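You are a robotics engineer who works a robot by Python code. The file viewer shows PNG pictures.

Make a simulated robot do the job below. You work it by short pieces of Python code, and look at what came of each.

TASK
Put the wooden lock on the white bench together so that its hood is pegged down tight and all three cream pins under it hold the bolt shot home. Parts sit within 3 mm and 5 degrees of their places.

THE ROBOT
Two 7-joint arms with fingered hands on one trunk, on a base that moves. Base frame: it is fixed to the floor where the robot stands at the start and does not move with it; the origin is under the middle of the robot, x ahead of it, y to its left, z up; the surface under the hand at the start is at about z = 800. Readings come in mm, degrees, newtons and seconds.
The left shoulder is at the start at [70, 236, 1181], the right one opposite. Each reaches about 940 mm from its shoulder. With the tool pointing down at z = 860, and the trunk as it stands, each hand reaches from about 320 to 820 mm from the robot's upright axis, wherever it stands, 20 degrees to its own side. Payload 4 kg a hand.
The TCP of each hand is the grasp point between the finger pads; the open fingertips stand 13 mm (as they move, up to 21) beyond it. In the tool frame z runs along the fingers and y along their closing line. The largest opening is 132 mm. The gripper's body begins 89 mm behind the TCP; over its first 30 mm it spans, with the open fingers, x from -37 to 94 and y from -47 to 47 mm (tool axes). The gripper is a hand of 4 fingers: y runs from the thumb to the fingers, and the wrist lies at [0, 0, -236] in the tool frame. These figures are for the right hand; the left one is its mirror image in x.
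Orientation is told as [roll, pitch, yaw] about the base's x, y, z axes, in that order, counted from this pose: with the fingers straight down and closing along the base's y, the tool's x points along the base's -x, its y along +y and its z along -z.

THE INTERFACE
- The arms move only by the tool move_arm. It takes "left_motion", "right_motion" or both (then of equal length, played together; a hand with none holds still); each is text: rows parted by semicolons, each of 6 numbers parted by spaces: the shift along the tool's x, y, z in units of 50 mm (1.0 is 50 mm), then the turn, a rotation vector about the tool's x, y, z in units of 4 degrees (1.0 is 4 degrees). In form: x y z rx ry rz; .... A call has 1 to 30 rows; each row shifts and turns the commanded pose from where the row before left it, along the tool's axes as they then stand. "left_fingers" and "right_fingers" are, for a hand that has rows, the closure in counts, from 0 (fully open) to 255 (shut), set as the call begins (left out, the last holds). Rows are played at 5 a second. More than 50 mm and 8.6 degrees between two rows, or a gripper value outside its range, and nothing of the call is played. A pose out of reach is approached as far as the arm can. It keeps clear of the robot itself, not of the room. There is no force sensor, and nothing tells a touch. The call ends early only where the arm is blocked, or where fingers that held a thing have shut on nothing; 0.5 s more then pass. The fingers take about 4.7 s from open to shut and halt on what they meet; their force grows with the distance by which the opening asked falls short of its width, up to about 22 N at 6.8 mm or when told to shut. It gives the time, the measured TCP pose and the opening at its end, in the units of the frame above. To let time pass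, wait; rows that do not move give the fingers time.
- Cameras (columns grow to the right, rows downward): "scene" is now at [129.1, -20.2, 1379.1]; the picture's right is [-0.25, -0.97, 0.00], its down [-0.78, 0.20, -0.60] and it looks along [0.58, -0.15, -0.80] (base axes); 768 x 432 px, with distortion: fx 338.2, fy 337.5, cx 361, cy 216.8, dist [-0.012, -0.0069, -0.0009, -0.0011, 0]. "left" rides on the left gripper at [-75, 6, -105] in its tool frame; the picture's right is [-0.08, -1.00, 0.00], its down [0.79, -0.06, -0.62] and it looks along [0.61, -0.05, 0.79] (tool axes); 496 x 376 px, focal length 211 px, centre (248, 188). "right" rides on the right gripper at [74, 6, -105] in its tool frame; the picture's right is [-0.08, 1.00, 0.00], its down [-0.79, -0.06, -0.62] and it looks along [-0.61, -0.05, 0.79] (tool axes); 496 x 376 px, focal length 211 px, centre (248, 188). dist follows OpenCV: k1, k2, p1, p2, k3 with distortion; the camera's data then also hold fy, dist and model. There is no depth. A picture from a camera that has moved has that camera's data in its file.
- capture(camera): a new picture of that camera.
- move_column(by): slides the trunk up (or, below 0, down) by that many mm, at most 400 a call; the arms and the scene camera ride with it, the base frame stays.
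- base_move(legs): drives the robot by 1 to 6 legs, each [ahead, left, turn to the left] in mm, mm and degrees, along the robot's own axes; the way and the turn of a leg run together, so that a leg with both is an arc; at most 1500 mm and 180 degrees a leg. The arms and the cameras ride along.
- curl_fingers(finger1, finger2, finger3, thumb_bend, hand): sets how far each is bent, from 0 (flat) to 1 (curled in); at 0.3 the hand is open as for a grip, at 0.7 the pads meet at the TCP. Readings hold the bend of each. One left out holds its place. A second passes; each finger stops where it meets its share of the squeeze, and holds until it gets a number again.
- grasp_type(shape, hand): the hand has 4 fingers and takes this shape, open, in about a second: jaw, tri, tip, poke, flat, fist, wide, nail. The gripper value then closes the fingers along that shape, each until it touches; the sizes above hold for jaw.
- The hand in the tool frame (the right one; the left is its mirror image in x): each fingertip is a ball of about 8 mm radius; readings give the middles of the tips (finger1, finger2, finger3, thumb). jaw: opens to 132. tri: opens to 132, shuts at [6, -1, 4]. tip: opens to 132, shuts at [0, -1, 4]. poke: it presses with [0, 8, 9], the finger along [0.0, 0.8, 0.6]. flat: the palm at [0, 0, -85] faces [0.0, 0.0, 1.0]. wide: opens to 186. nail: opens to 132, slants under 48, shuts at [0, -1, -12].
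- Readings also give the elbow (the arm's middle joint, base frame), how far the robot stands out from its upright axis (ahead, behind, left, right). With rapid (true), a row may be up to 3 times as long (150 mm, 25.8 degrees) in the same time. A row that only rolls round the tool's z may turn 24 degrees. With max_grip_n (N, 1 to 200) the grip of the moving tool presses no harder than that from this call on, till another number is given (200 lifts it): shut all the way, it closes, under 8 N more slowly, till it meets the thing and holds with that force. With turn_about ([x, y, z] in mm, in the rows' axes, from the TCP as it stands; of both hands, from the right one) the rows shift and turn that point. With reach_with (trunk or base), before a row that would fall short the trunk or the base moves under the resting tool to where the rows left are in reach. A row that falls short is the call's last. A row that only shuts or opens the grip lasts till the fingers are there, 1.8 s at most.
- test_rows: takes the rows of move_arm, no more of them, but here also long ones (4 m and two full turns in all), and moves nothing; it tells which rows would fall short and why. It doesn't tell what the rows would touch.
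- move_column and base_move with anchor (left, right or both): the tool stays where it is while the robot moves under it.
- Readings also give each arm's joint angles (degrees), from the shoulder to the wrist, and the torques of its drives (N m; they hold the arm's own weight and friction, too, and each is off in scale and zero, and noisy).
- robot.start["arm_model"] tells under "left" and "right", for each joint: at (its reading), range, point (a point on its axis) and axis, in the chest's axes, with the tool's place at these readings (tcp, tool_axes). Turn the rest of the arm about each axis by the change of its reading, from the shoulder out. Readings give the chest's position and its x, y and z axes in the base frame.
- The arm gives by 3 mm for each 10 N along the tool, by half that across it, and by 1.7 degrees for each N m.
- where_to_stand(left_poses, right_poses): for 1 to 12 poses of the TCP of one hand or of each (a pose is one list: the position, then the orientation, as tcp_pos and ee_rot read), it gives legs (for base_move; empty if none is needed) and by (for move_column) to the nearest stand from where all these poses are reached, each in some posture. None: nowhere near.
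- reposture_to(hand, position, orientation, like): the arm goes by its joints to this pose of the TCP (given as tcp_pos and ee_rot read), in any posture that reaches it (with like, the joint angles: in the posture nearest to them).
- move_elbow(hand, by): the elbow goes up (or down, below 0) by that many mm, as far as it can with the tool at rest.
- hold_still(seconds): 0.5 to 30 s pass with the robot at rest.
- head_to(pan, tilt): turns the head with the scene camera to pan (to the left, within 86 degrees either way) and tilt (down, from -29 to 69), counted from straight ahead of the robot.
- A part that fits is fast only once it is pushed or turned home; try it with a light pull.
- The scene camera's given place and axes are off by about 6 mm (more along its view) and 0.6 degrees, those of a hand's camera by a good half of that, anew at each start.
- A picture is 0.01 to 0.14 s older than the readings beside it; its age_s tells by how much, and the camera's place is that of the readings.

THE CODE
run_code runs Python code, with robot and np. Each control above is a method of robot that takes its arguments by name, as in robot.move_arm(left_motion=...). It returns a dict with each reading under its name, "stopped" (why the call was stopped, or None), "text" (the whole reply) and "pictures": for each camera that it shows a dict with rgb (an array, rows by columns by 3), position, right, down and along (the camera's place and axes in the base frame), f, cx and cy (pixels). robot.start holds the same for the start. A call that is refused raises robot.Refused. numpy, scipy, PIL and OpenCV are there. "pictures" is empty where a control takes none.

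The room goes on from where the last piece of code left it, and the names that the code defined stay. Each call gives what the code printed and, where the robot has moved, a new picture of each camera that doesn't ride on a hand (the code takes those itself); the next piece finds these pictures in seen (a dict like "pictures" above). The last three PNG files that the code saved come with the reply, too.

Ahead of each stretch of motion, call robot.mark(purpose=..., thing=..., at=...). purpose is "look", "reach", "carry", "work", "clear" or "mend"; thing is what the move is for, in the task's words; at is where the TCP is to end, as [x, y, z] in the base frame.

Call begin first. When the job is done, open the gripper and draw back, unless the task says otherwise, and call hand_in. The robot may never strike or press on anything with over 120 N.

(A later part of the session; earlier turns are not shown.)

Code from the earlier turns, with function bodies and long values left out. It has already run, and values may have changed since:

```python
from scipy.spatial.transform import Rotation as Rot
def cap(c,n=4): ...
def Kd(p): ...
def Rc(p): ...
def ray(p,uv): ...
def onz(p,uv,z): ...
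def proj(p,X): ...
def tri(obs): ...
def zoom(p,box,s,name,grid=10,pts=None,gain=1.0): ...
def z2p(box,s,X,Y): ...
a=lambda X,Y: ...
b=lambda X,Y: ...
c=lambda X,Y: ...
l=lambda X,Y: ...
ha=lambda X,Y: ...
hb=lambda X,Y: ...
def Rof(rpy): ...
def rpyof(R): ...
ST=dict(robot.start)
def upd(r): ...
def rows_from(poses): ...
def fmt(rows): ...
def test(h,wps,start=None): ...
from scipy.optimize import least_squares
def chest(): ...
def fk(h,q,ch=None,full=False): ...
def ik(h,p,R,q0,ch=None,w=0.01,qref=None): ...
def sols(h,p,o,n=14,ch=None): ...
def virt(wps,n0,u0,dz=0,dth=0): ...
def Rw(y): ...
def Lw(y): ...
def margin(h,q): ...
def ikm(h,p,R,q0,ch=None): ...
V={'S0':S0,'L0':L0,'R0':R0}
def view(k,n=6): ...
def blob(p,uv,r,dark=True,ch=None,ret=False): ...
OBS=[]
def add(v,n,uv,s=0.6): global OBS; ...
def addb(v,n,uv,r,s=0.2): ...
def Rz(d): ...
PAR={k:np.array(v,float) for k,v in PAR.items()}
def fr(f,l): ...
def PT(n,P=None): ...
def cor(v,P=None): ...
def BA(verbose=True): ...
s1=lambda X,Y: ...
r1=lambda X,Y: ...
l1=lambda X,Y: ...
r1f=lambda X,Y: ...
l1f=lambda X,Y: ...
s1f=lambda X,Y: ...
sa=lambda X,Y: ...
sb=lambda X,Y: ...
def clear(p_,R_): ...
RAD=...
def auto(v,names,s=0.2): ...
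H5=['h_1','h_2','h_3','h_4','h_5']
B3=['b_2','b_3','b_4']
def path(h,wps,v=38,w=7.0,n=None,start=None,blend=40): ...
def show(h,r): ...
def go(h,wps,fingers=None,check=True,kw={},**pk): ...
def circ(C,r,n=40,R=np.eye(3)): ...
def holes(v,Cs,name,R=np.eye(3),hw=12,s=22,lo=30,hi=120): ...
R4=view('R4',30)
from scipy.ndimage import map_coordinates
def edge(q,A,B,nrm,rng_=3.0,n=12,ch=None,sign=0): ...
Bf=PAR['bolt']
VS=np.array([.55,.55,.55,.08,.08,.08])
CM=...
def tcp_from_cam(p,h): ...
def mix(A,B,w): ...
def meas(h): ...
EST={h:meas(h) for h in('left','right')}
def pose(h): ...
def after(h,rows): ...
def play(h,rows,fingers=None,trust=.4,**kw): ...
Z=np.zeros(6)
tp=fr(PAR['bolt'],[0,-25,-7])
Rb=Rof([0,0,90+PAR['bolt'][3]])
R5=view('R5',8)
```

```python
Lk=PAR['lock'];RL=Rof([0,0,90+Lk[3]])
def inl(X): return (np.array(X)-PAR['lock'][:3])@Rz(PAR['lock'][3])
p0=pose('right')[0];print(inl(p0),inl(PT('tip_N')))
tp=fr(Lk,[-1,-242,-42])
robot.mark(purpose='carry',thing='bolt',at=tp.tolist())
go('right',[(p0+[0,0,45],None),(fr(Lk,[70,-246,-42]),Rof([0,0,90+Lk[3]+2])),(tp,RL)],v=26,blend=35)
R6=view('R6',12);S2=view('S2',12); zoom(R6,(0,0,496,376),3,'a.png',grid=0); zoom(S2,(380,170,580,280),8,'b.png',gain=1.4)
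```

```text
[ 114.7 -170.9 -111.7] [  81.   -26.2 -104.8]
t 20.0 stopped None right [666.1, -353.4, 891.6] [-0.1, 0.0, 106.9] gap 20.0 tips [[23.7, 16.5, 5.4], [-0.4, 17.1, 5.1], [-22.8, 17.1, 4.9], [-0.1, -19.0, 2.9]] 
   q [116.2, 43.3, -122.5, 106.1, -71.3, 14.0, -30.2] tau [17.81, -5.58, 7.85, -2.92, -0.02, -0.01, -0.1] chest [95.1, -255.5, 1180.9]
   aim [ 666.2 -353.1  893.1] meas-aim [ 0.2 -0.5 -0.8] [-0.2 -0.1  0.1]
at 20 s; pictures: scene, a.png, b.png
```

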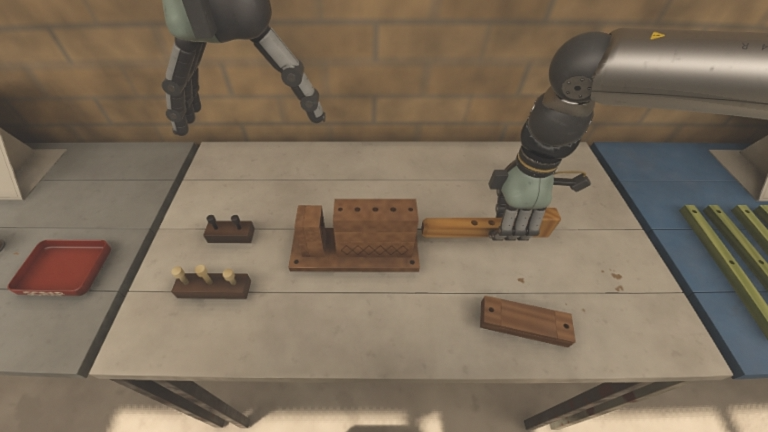

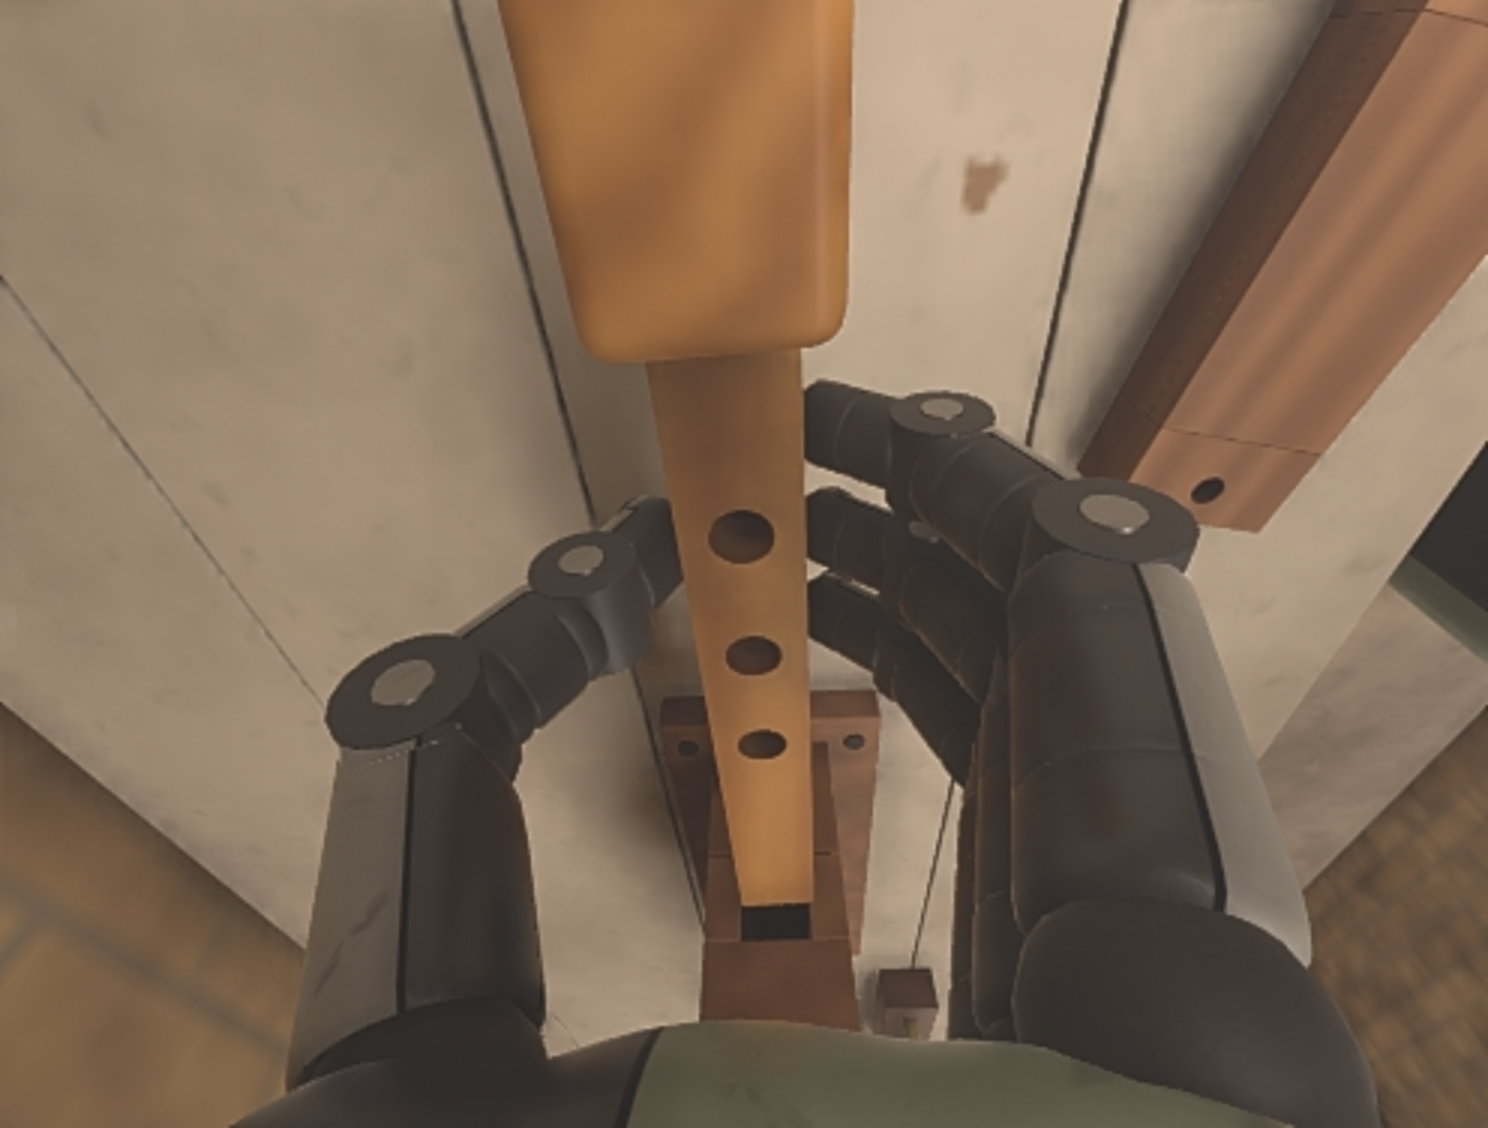

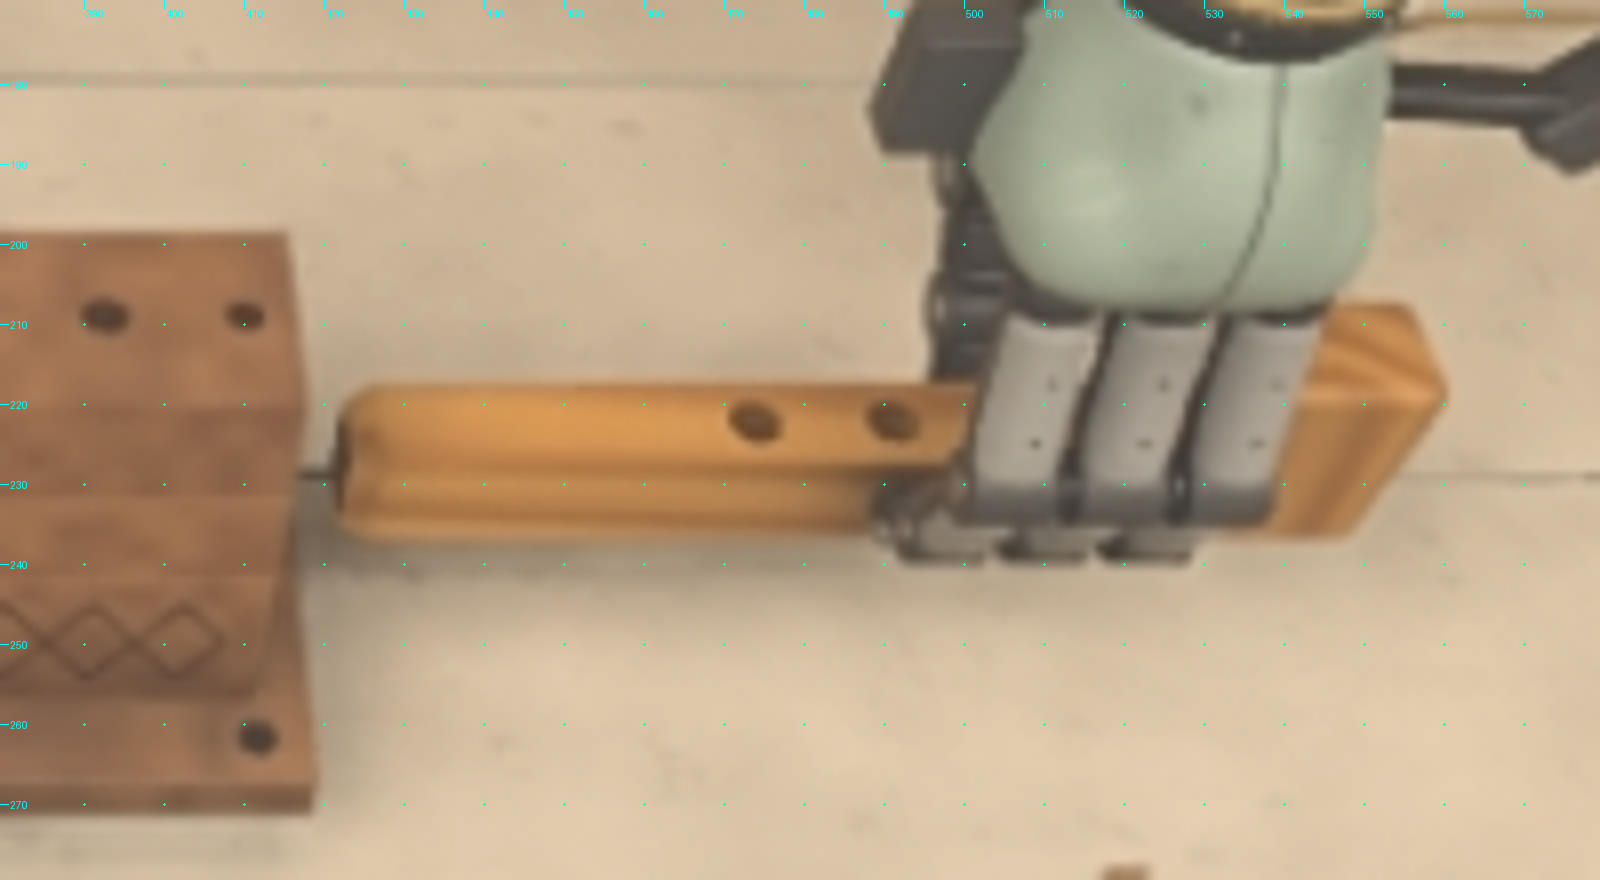

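```python
zoom(R6,(215,225,305,345),10,'a.png',gain=1.7)
auto('R6',['scr_NR','scr_FR','hh_L'],.3); auto('S2',H5+['scr_NR','scr_NL','hh_L','hh_R'])
add('R6','chn_Ft',r1f(741,941),.4);add('R6','chn_Nt',r1f(810,939),.4)
for n,xy in dict(chn_Fb=(808,518),chn_Nb=(846,521),chn_Nt=(852,549),chn_Ft=(811,547)).items(): add('R2',n,r1f(*xy),.5)
BA()
def fitpose(obs,p0,R0,prior=(10,3)):
    def f(x):
        R=R0@Rot.from_rotvec(x[3:],degrees=True).as_matrix()
        return np.concatenate([(proj(q,p0+x[:3]+R@np.array(l_,float))[0]-uv)/s for q,l_,uv,s in obs]+[x[:3]/prior[0],x[3:]/prior[1]])
    s=least_squares(f,np.zeros(6)); print('  res',np.round(s.fun,1),'sd',np.sqrt(np.diag(np.linalg.inv(s.jac.T@s.jac))))
    return p0+s.x[:3],R0@Rot.from_rotvec(s.x[3:],degrees=True).as_matrix()
q=cor('R6');qs=cor('S2');sp=PAR['ld'][0];s2=lambda X,Y:z2p((380,170),8,X,Y)
ob=[(q,[0,-sp,0],blob(q,r1f(741,536),9.5),.3),(q,[0,0,0],blob(q,r1f(753,655),7.5),.3),(q,[0,sp,0],blob(q,r1f(762,744),6.3),.3),(q,[12,121.5,0],r1f(742,906),.5),(q,[-12,121.5,0],r1f(813,903),.5),
 (qs,[0,sp,0],blob(qs,s2(755,422),2.8),.2),(qs,[0,0,0],blob(qs,s2(892,421),2.8),.2)]
Lk=PAR['lock']
pb,Rbb=fitpose(ob,fr(Lk,[0,-217,-35]),Rz(Lk[3]))
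print(inl(pb),np.round(Rot.from_matrix(Rz(Lk[3]).T@Rbb).as_rotvec(degrees=True),2).tolist(),'tip',inl(pb+Rbb@[0,122,0]))
```

```text
cost 48.7 n 206
lock [597.33, -121.24, 935.31, 16.78] +- [0.6, 0.6, 2.0, 0.1]
ld [31.91, 62.83, 74.61, 25.71] +- [0.1, 0.2, 0.3, 0.2]
scr [37.8, -74.89, 154.01, -115.91] +- [0.1, 0.2, 0.5, 0.3]
keep [99.67, 144.18, -18.49] +- [0.4, 0.5, 0.5]
chn [12.28, -34.03, -64.63] +- [0.2, 0.4, 1.0]
table [801.11] +- [2.1]
hood [524.85, -421.01, 827.42, 2.99] +- [0.7, 0.6, 2.1, 0.2]
hd [74.44, 25.62] +- [0.3, 0.2]
bolt [745.51, -228.89, 830.5, 25.29] +- [0.6, 0.6, 2.1, 0.2]
bd [11.78, -76.06, -113.6, 13.1, 25.95, 122.84] +- [0.5, 0.6, 0.5, 0.4, 0.6, 0.8]
prack [422.53, 148.55, 827.84, 16.7] +- [1.3, 1.4, 2.2, 0.3]
pr [44.98, 66.26, 19.44, 42.56, 49.71, 35.76] +- [0.4, 0.4, 0.4, 1.3, 1.2, 1.3]
grack [545.96, 185.26, 828.81, 16.96] +- [1.3, 1.4, 2.3, 0.4]
gr [24.69, 46.28, 19.14, 34.2] +- [0.4, 0.3, 0.3, 1.1]
spot [616.09, -416.97] +- [0.7, 0.7]
c_scene [-2.4, -1.45, -10.93, -0.26, -0.39, 0.01] +- [1.4, 1.6, 1.9, 0.1, 0.1, 0.1]
c_left [0.85, 1.11, 4.43, 0.07, -0.13, -0.22] +- [1.1, 1.4, 1.8, 0.1, 0.1, 0.1]
c_right [1.43, -1.3, 1.28, 0.05, -0.21, -0.2] +- [0.7, 1.2, 1.6, 0.1, 0.1, 0.1]
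stand0 [-0.13, 0.84, -0.07] +- [0.8, 0.9, 0.1]
  res [ 0.   0.7 -0.4 -0.  -0.7 -0.3  0.   0.2  0.2  0.4  0.3  0.6  0.7  1.3
 -0.2 -0.1 -0.1 -0.2 -0.2  0. ] sd [0.1 0.2 0.2 0.2 1.4 0.1]
[  -1.6 -217.1  -35.6] [-0.51, -0.73, 0.03] tip [ -1.7 -95.1 -36.7]
at 20 s; pictures: a.png
```

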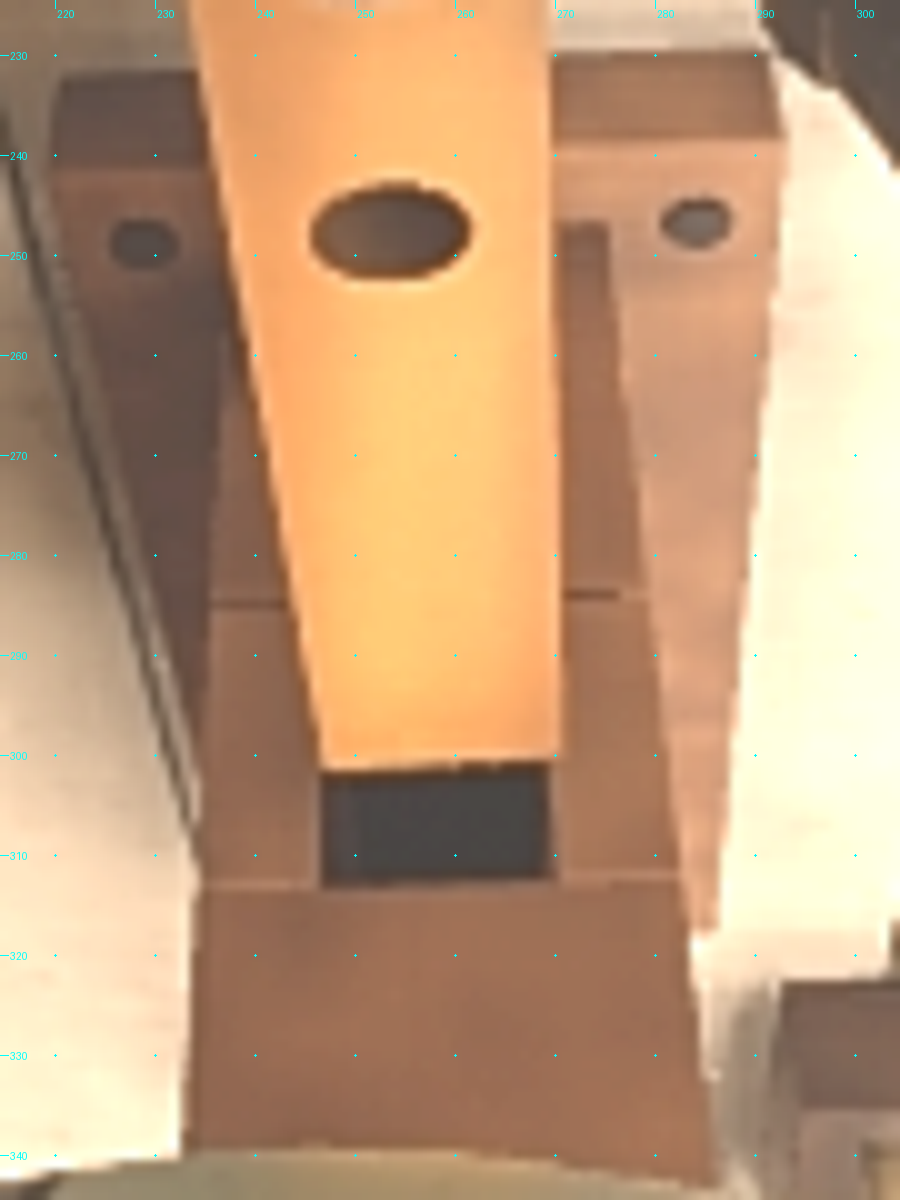

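```python
def carry_to(h,cur,des):
    p,R=pose(h); D=des[1]@cur[1].T; return des[0]+D@(p-cur[0]),D@R
tp,tR=carry_to('right',(pb,Rbb),(fr(Lk,[0,-210,-34.5]),Rz(Lk[3])@Rot.from_rotvec([-.05,-.2,0],degrees=True).as_matrix()))
ub=Rz(Lk[3])[:,1];ua=Rz(Lk[3])[:,0]
robot.mark(purpose='work',thing='bolt',at=(tp+112*ub).tolist())
go('right',[(tp,tR),(tp+35*ub,tR)],v=9,blend=3)
R7=view('R7',6);S3=view('S3',8); zoom(R7,(0,0,496,376),2,'a.png',grid=0); zoom(S3,(380,170,580,280),8,'b.png',gain=1.4)
for v in('R6','R7'): print([blob(V[v],r1f(*x),r_) for x,r_ in[((741,536),9.5),((753,655),7.5),((762,744),6.3)]])
```

```text
t 21.9 stopped None right [655.4, -312.9, 892.3] [0.5, -0.6, 106.5] gap 19.6 tips [[23.7, 16.5, 5.4], [-0.4, 17.1, 5.1], [-22.8, 17.1, 4.9], [-0.1, -19.0, 2.9]] 
   q [114.2, 38.3, -119.6, 105.2, -71.2, 15.0, -25.0] tau [18.91, -3.94, 7.97, -3.1, 0.14, -0.15, -0.05] chest [95.1, -255.2, 1181.0]
   aim [ 655.6 -312.5  893.7] meas-aim [-0.3 -0.4 -0.9] [ 0.  -0.1 -0.3]
[array([246.8, 178.4]), array([250.7, 218.1]), array([253.7, 247.7])]
[array([246.8, 178.4]), array([250.8, 218.1]), array([254. , 247.7])]
at 22 s; pictures: scene, a.png, b.png
```

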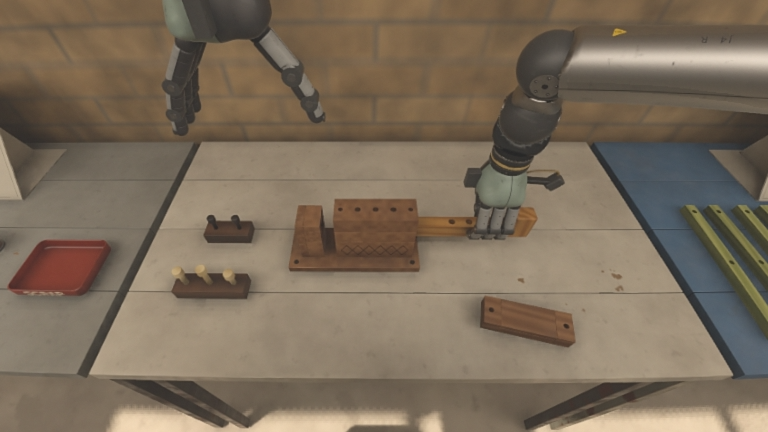

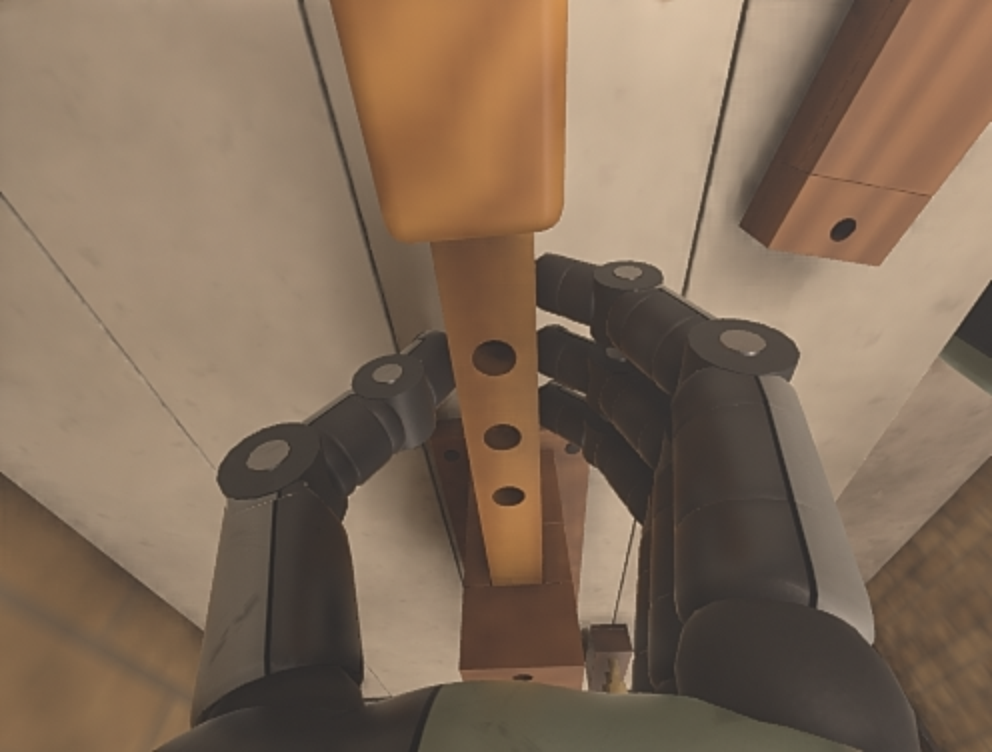

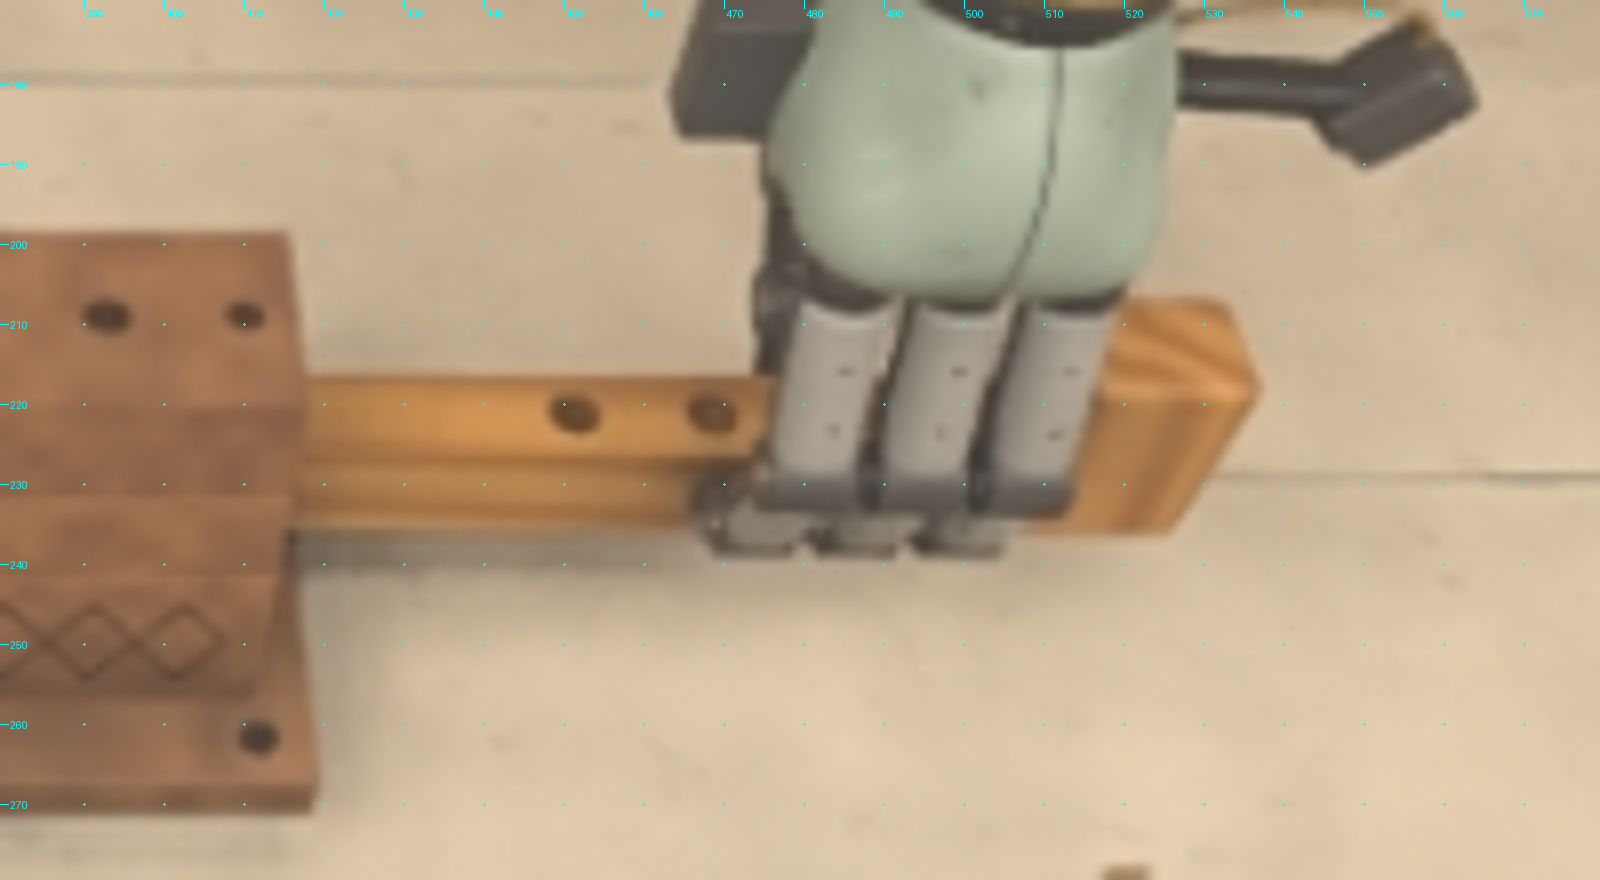

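```python
p,R=pose('right')
go('right',[(p+77*ub+[0,0,.3],R)],v=14)
R8=view('R8',8);S4=view('S4',8); zoom(R8,(0,0,496,376),3,'a.png',grid=0); zoom(S4,(340,160,540,280),8,'b.png',gain=1.4)
print([blob(R8,r1f(*x),r_) for x,r_ in[((741,536),9.5),((753,655),7.5)]], inl(pose('right')[0]))
```

```text
t 24.1 stopped None right [633.5, -238.0, 894.1] [0.5, -0.6, 106.5] gap 19.4 tips [[23.7, 16.5, 5.4], [-0.4, 17.1, 5.1], [-22.8, 17.1, 4.9], [-0.1, -19.0, 2.9]] 
   q [111.9, 28.2, -116.1, 103.1, -70.3, 15.8, -16.3] tau [19.61, -2.4, 7.85, -2.83, 0.12, -0.05, -0.03] chest [94.7, -256.3, 1181.8]
   aim [ 633.2 -239.   893.7] meas-aim [0.3 0.3 1.1] [ 0.  -0.  -0.3]
[array([246.7, 178.4]), array([250.9, 218.1])] [   0.5 -123.   -41.2]
at 24 s; pictures: scene, a.png, b.png
```

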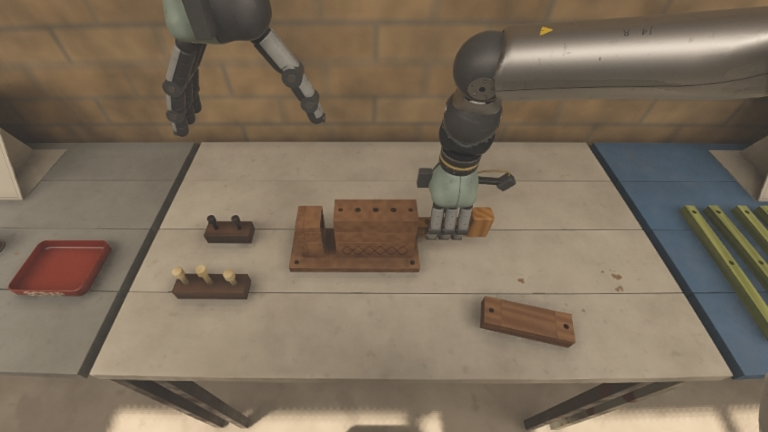

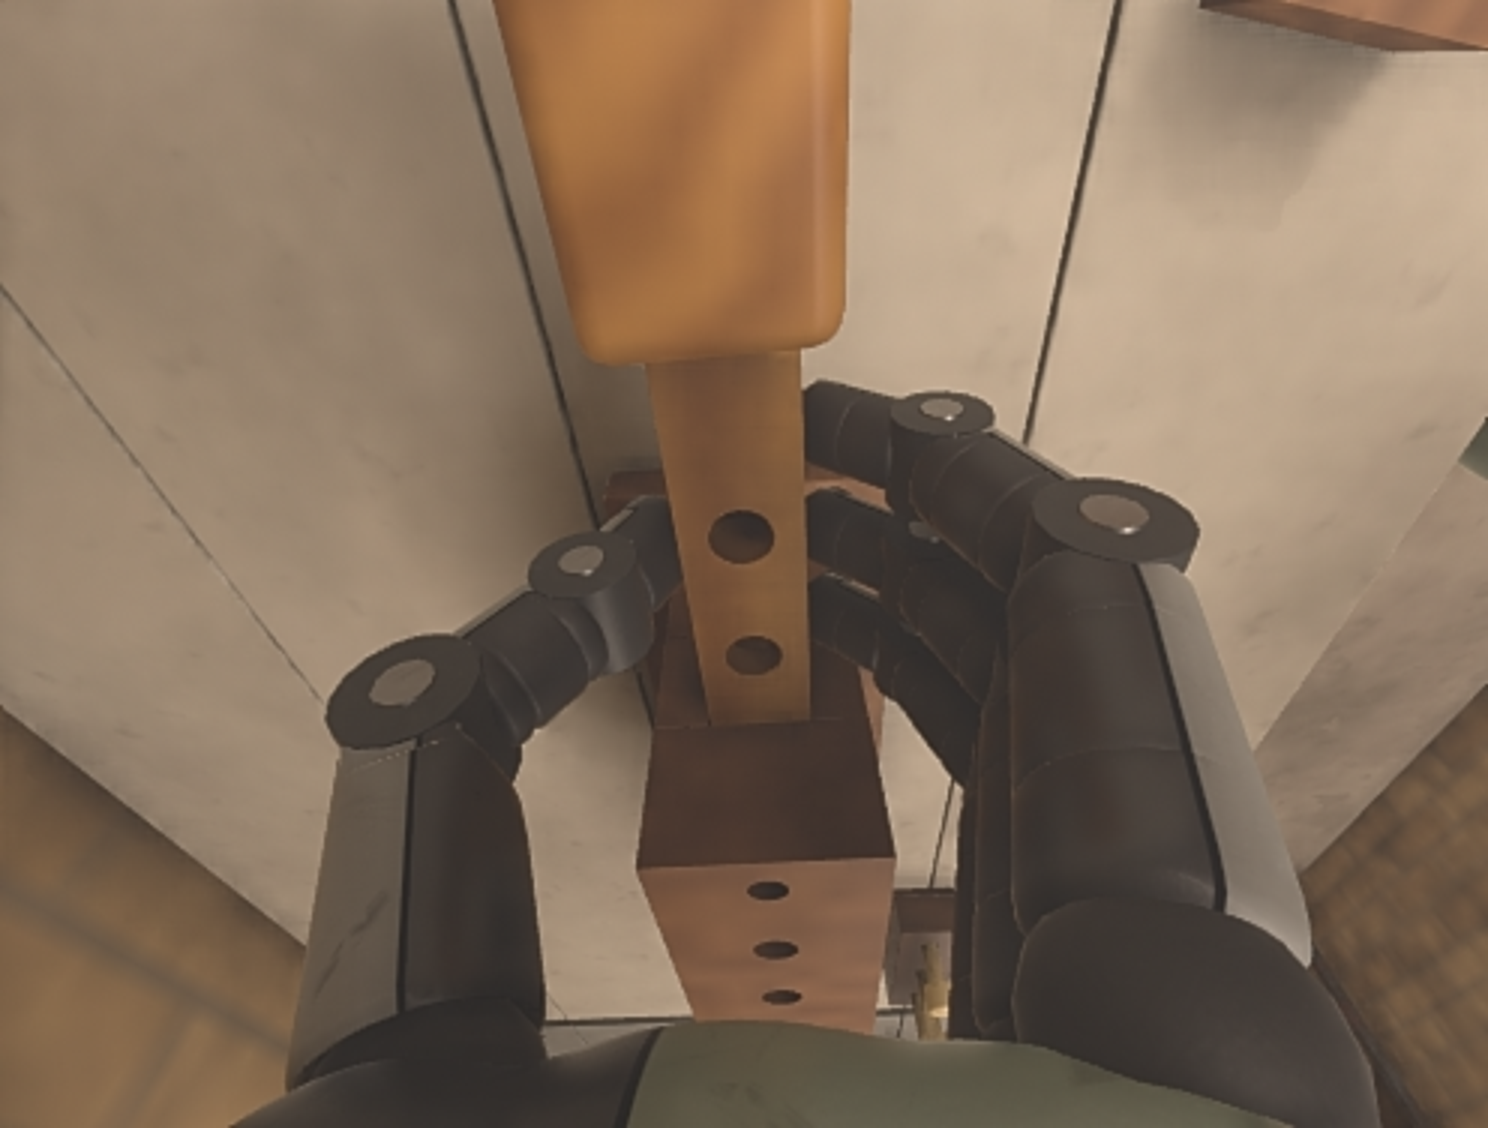

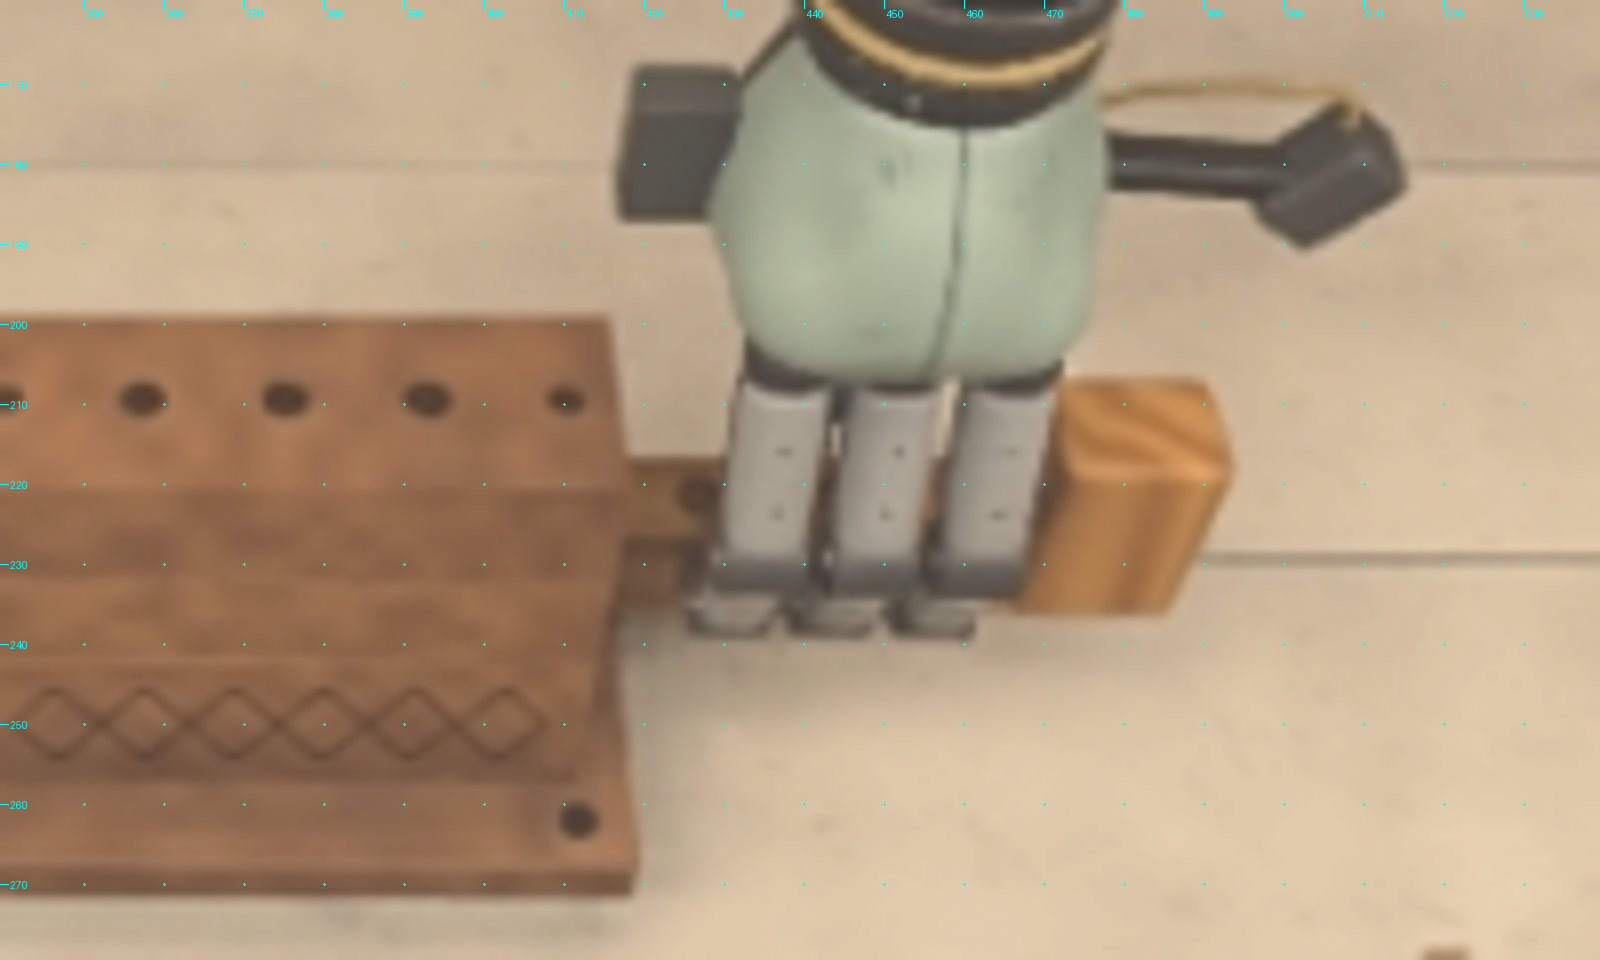

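```python
auto('R8',['h_5','h_4','h_3'],.3); add('R8','top_FR',r1f(636,868),.5); add('R8','top_NR',r1f(895,856),.5); auto('R7',['hh_L','scr_FR'],.3)
robot.mark(purpose='reach',thing='bolt knob',at=fr(Lk,[29,-254,-42]).tolist())
rows=[Z]*5+path('right',[(fr(Lk,[0,-256,-42]),RL),(fr(Lk,[29,-254,-42]),RL)],v=24,blend=7)
print(robot.test_rows(right_motion=fmt(rows))['text'])
play('right',rows,fingers=165)
R9=view('R9',6);S5=view('S5',6); zoom(R9,(0,0,496,376),2,'a.png',grid=0); zoom(S5,(380,160,580,280),8,'b.png',gain=1.4)
```

```text
every row is in reach
right fingertips at the last pose, as now bent (base frame): [[689.0, -383.0, 888.0], [682.0, -361.0, 888.0], [675.0, -339.0, 888.0], [717.0, -351.0, 890.0]]
t 28.7 stopped None right [696.8, -356.8, 892.6] [0.1, -0.2, 106.9] gap 45.3 tips [[22.8, 30.5, 6.9], [0.0, 30.7, 6.0], [-23.0, 30.6, 5.5], [0.0, -33.1, 3.5]] 
   q [114.9, 41.3, -122.9, 98.3, -71.5, 16.1, -35.6] tau [18.44, -4.68, 7.27, -2.49, 0.13, -0.15, 0.02] chest [94.8, -255.9, 1180.2]
   aim [ 698.4 -356.1  893.3] meas-aim [-0.8 -0.6 -0.9] [ 0.1 -0.2  0.1]
at 29 s; pictures: scene, a.png, b.png
```

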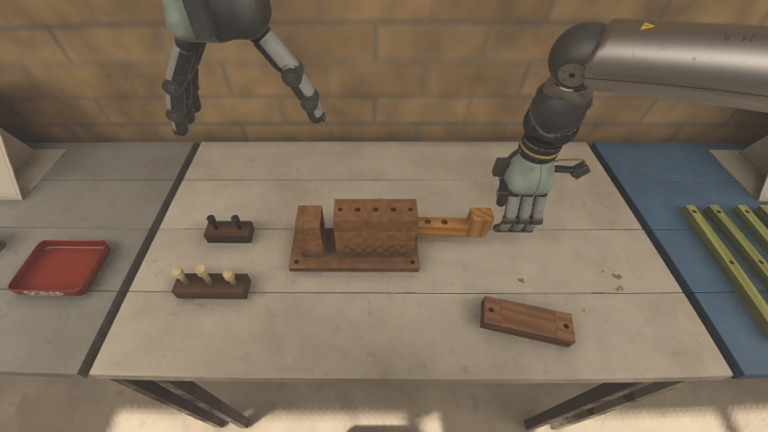

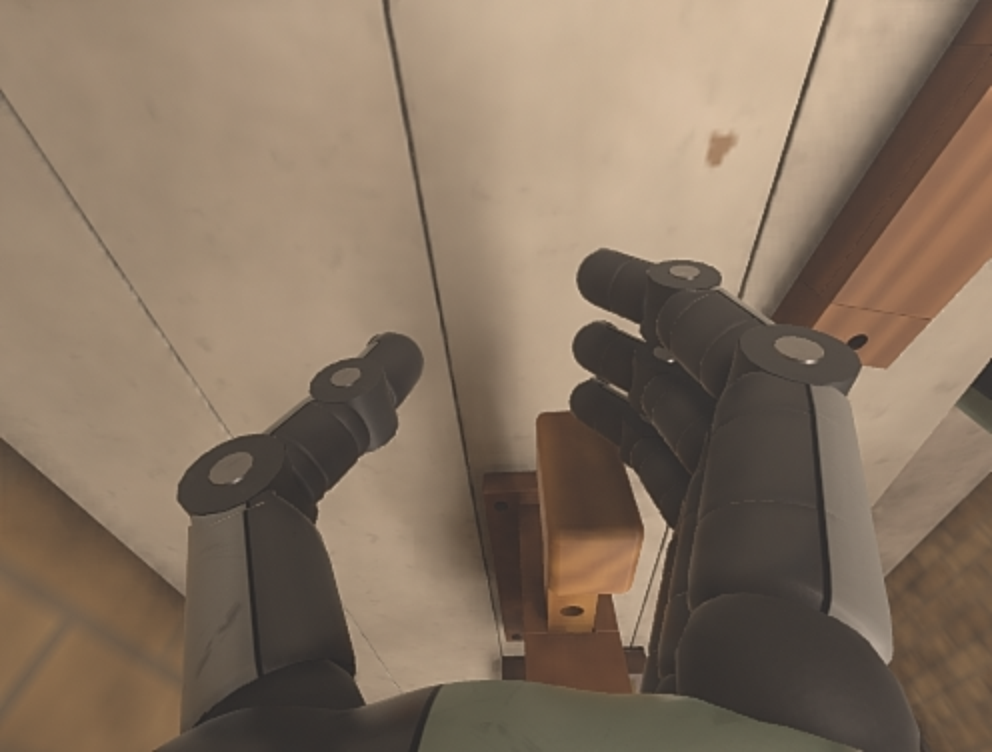

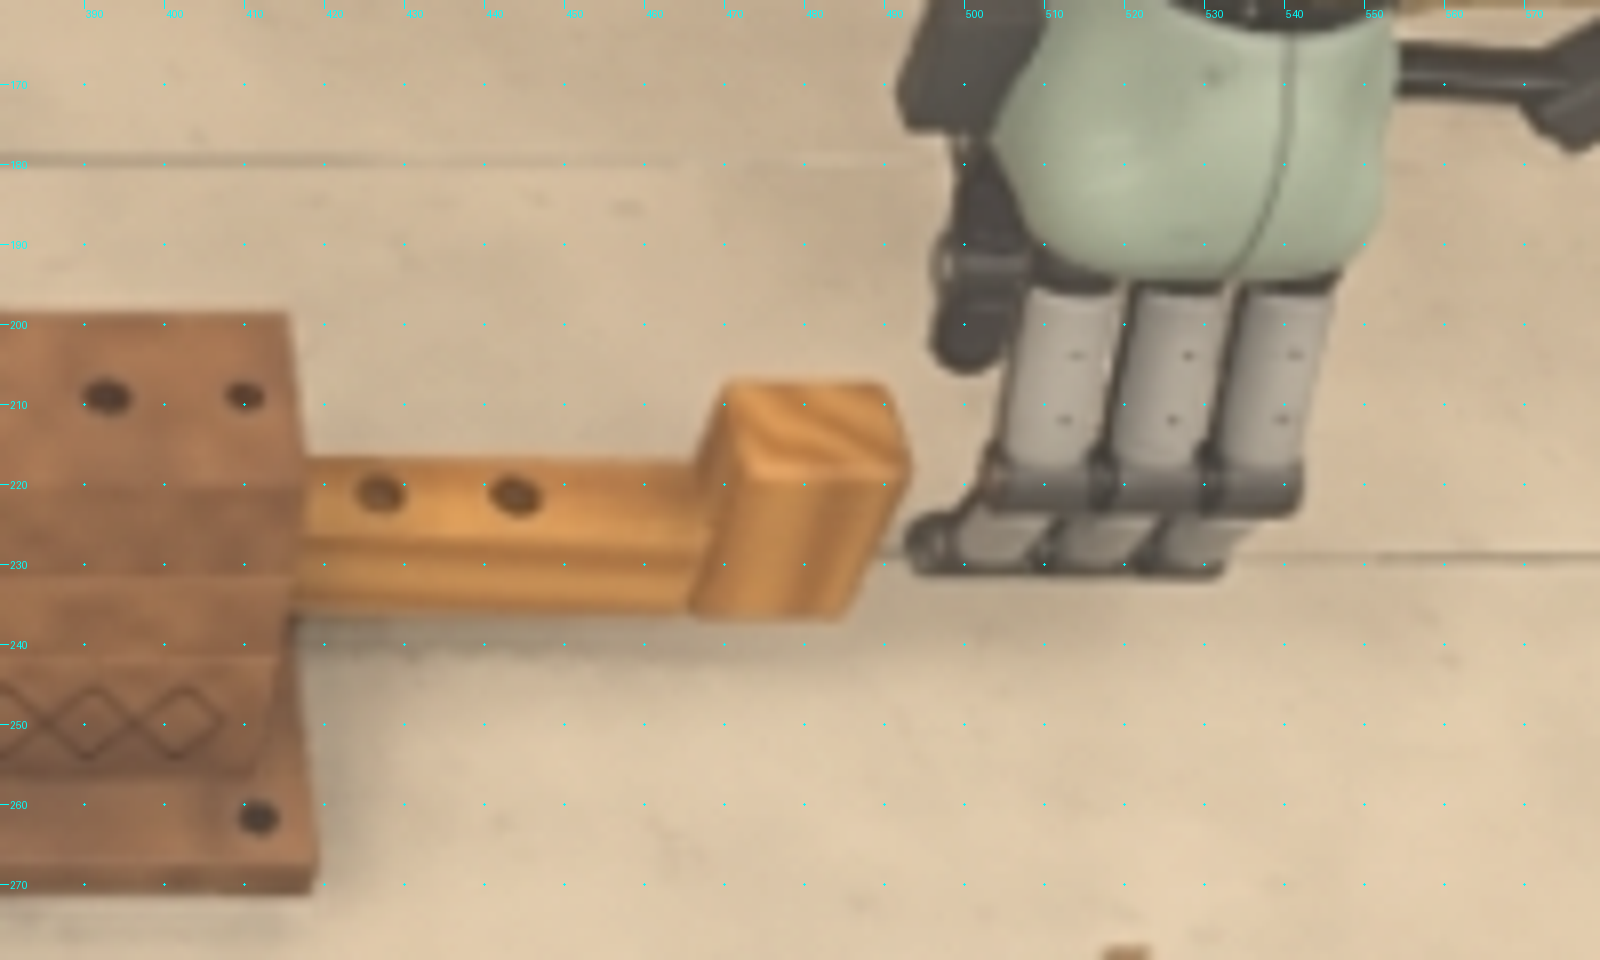

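```python
robot.mark(purpose='work',thing='bolt',at=fr(Lk,[29,-143,-42]).tolist())
go('right',[(fr(Lk,[29,-151,-42]),RL)],v=11)
R10=view('R10',6);S6=view('S6',10); zoom(R10,(0,0,496,376),2,'a.png',grid=0); zoom(S6,(290,170,490,280),8,'b.png',gain=1.4)
auto('S5',H5+['scr_NR','scr_NL','hh_L','hh_R']);auto('S6',H5+['scr_NR','scr_NL','hh_L','hh_R']);BA(0);Lk=PAR['lock'];print(Lk,PAR['ld'],PAR['chn'])
s5=lambda X,Y:z2p((380,160),8,X,Y)
print([inl(onz(cor('S5'),blob(S5,s5(*x),2.8),Lk[2]-35)) for x in[(380,494),(516,496)]])
print('knob end S5',-211.6+edge(cor('S5'),fr(Lk,[-13,-211.6,-20]),fr(Lk,[-13,-211.6,-55]),ub,6))
print('knob end S6',-118+edge(cor('S6'),fr(Lk,[-13,-118,-15]),fr(Lk,[-13,-118,-30]),ub,8), inl(pose('right')[0]))
```

```text
t 31.6 stopped None right [667.0, -258.2, 893.3] [0.1, -0.2, 107.0] gap 46.0 tips [[22.8, 30.5, 6.9], [0.0, 30.7, 6.0], [-22.9, 31.4, 5.1], [0.0, -33.1, 3.5]] 
   q [111.8, 29.3, -117.8, 97.4, -70.8, 16.6, -23.7] tau [19.41, -3.44, 7.91, -3.18, 0.22, -0.02, 0.03] chest [94.8, -255.4, 1180.6]
   aim [ 668.7 -257.4  893.3] meas-aim [-0.5 -0.6  0.3] [ 0.1 -0.2  0.2]
cost 53.0 n 231
[ 597.4 -121.4  935.5   16.8] [31.9 62.8 74.6 25.7] [ 12.3 -34.  -64.5]
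[array([  0.9, -97.9, -35. ]), array([   0. , -129.2,  -35. ])]
knob end S5 -211.07
knob end S6 -118.4 [  28.7 -151.   -42.1]
at 32 s; pictures: scene, a.png, b.png
```

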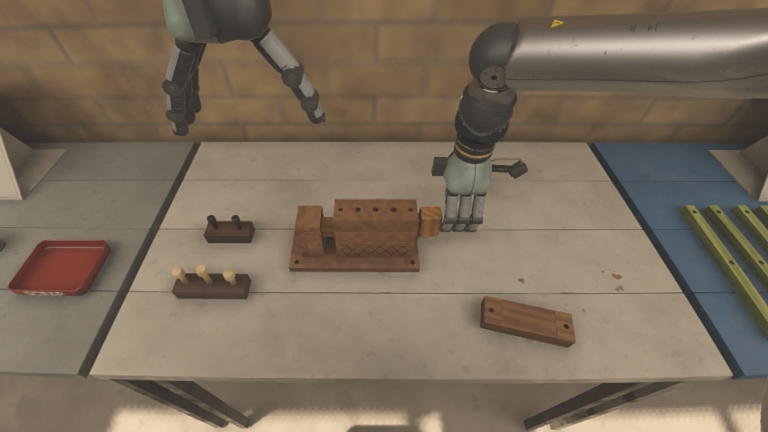

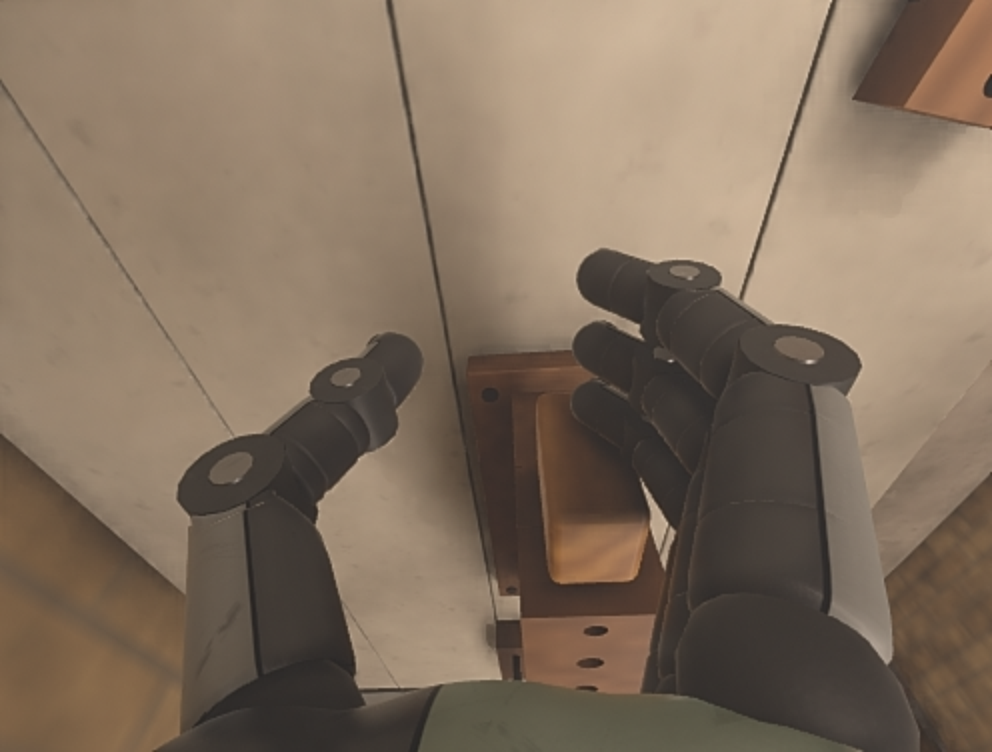

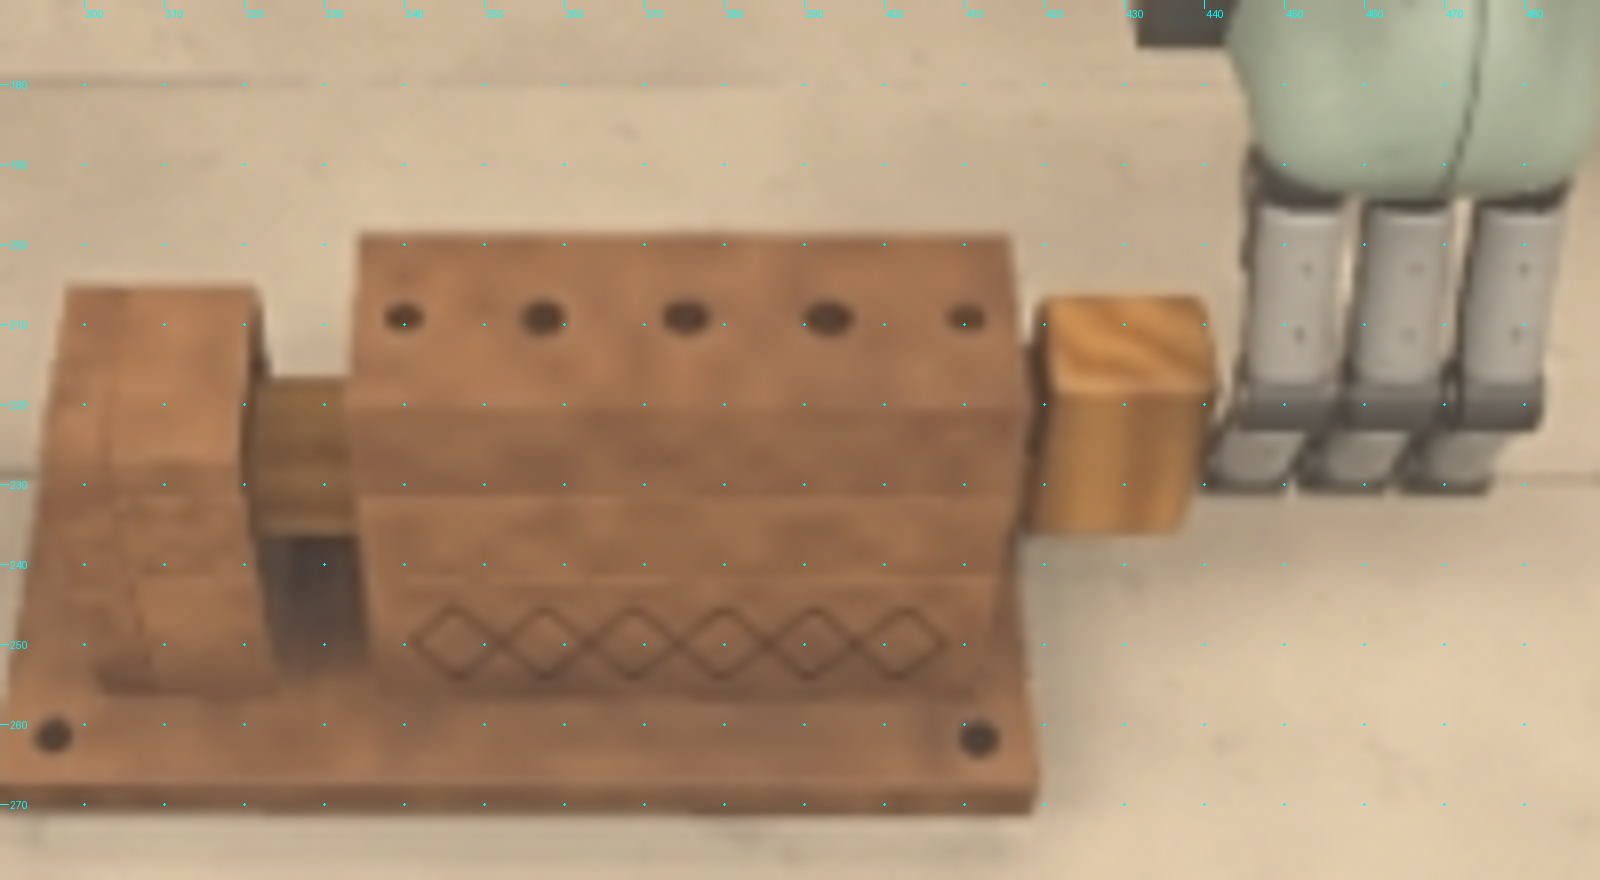

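```python
p,R=pose('right')
go('right',[(p+6.0*ub,R)],n=4)
S7=view('S7',12);zoom(S7,(290,170,490,280),8,'b.png',gain=1.4)
def localfit(v,names):
    """refine only this view's pose on static holes"""
    auto(v,names); os_=[o for o in OBS if o[0]==v]
    def f(x):
        P=dict(PAR);P['v_'+v]=x
        return np.r_[((proj(cor(v,P),[PT(o[1]) for o in os_])-[o[2] for o in os_])/np.array([[o[3]] for o in os_])).ravel(),x/VS]
    s=least_squares(f,np.zeros(6),loss='soft_l1',f_scale=2);PAR['v_'+v]=s.x; print('  localfit',v,np.round(s.x,2).tolist(),'maxres',np.abs(s.fun).max().round(1)); return cor(v)
q=localfit('S7',H5+['scr_NR','scr_NL','hh_L','hh_R'])
print('knob end',-113+edge(q,fr(Lk,[-13,-113,-15]),fr(Lk,[-13,-113,-30]),ub,6), inl(pose('right')[0]))
```

```text
t 32.6 stopped None right [666.6, -252.0, 893.2] [0.1, -0.2, 107.0] gap 46.3 tips [[22.8, 30.5, 6.9], [0.0, 30.7, 6.0], [-22.9, 31.4, 5.1], [0.0, -33.1, 3.5]] 
   q [111.6, 28.7, -117.5, 97.3, -70.8, 16.5, -23.0] tau [19.38, -3.01, 7.65, -3.04, 0.16, 0.03, -0.03] chest [95.1, -255.1, 1180.9]
   aim [ 666.8 -252.   893.4] meas-aim [0.6 0.2 0.1] [ 0.  -0.2  0.1]
  localfit S7 [-0.02, 0.04, 0.02, -0.01, -0.01, 0.01] maxres 0.5
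knob end -112.67 [  29.  -145.   -42.1]
at 33 s; pictures: scene, b.png
```

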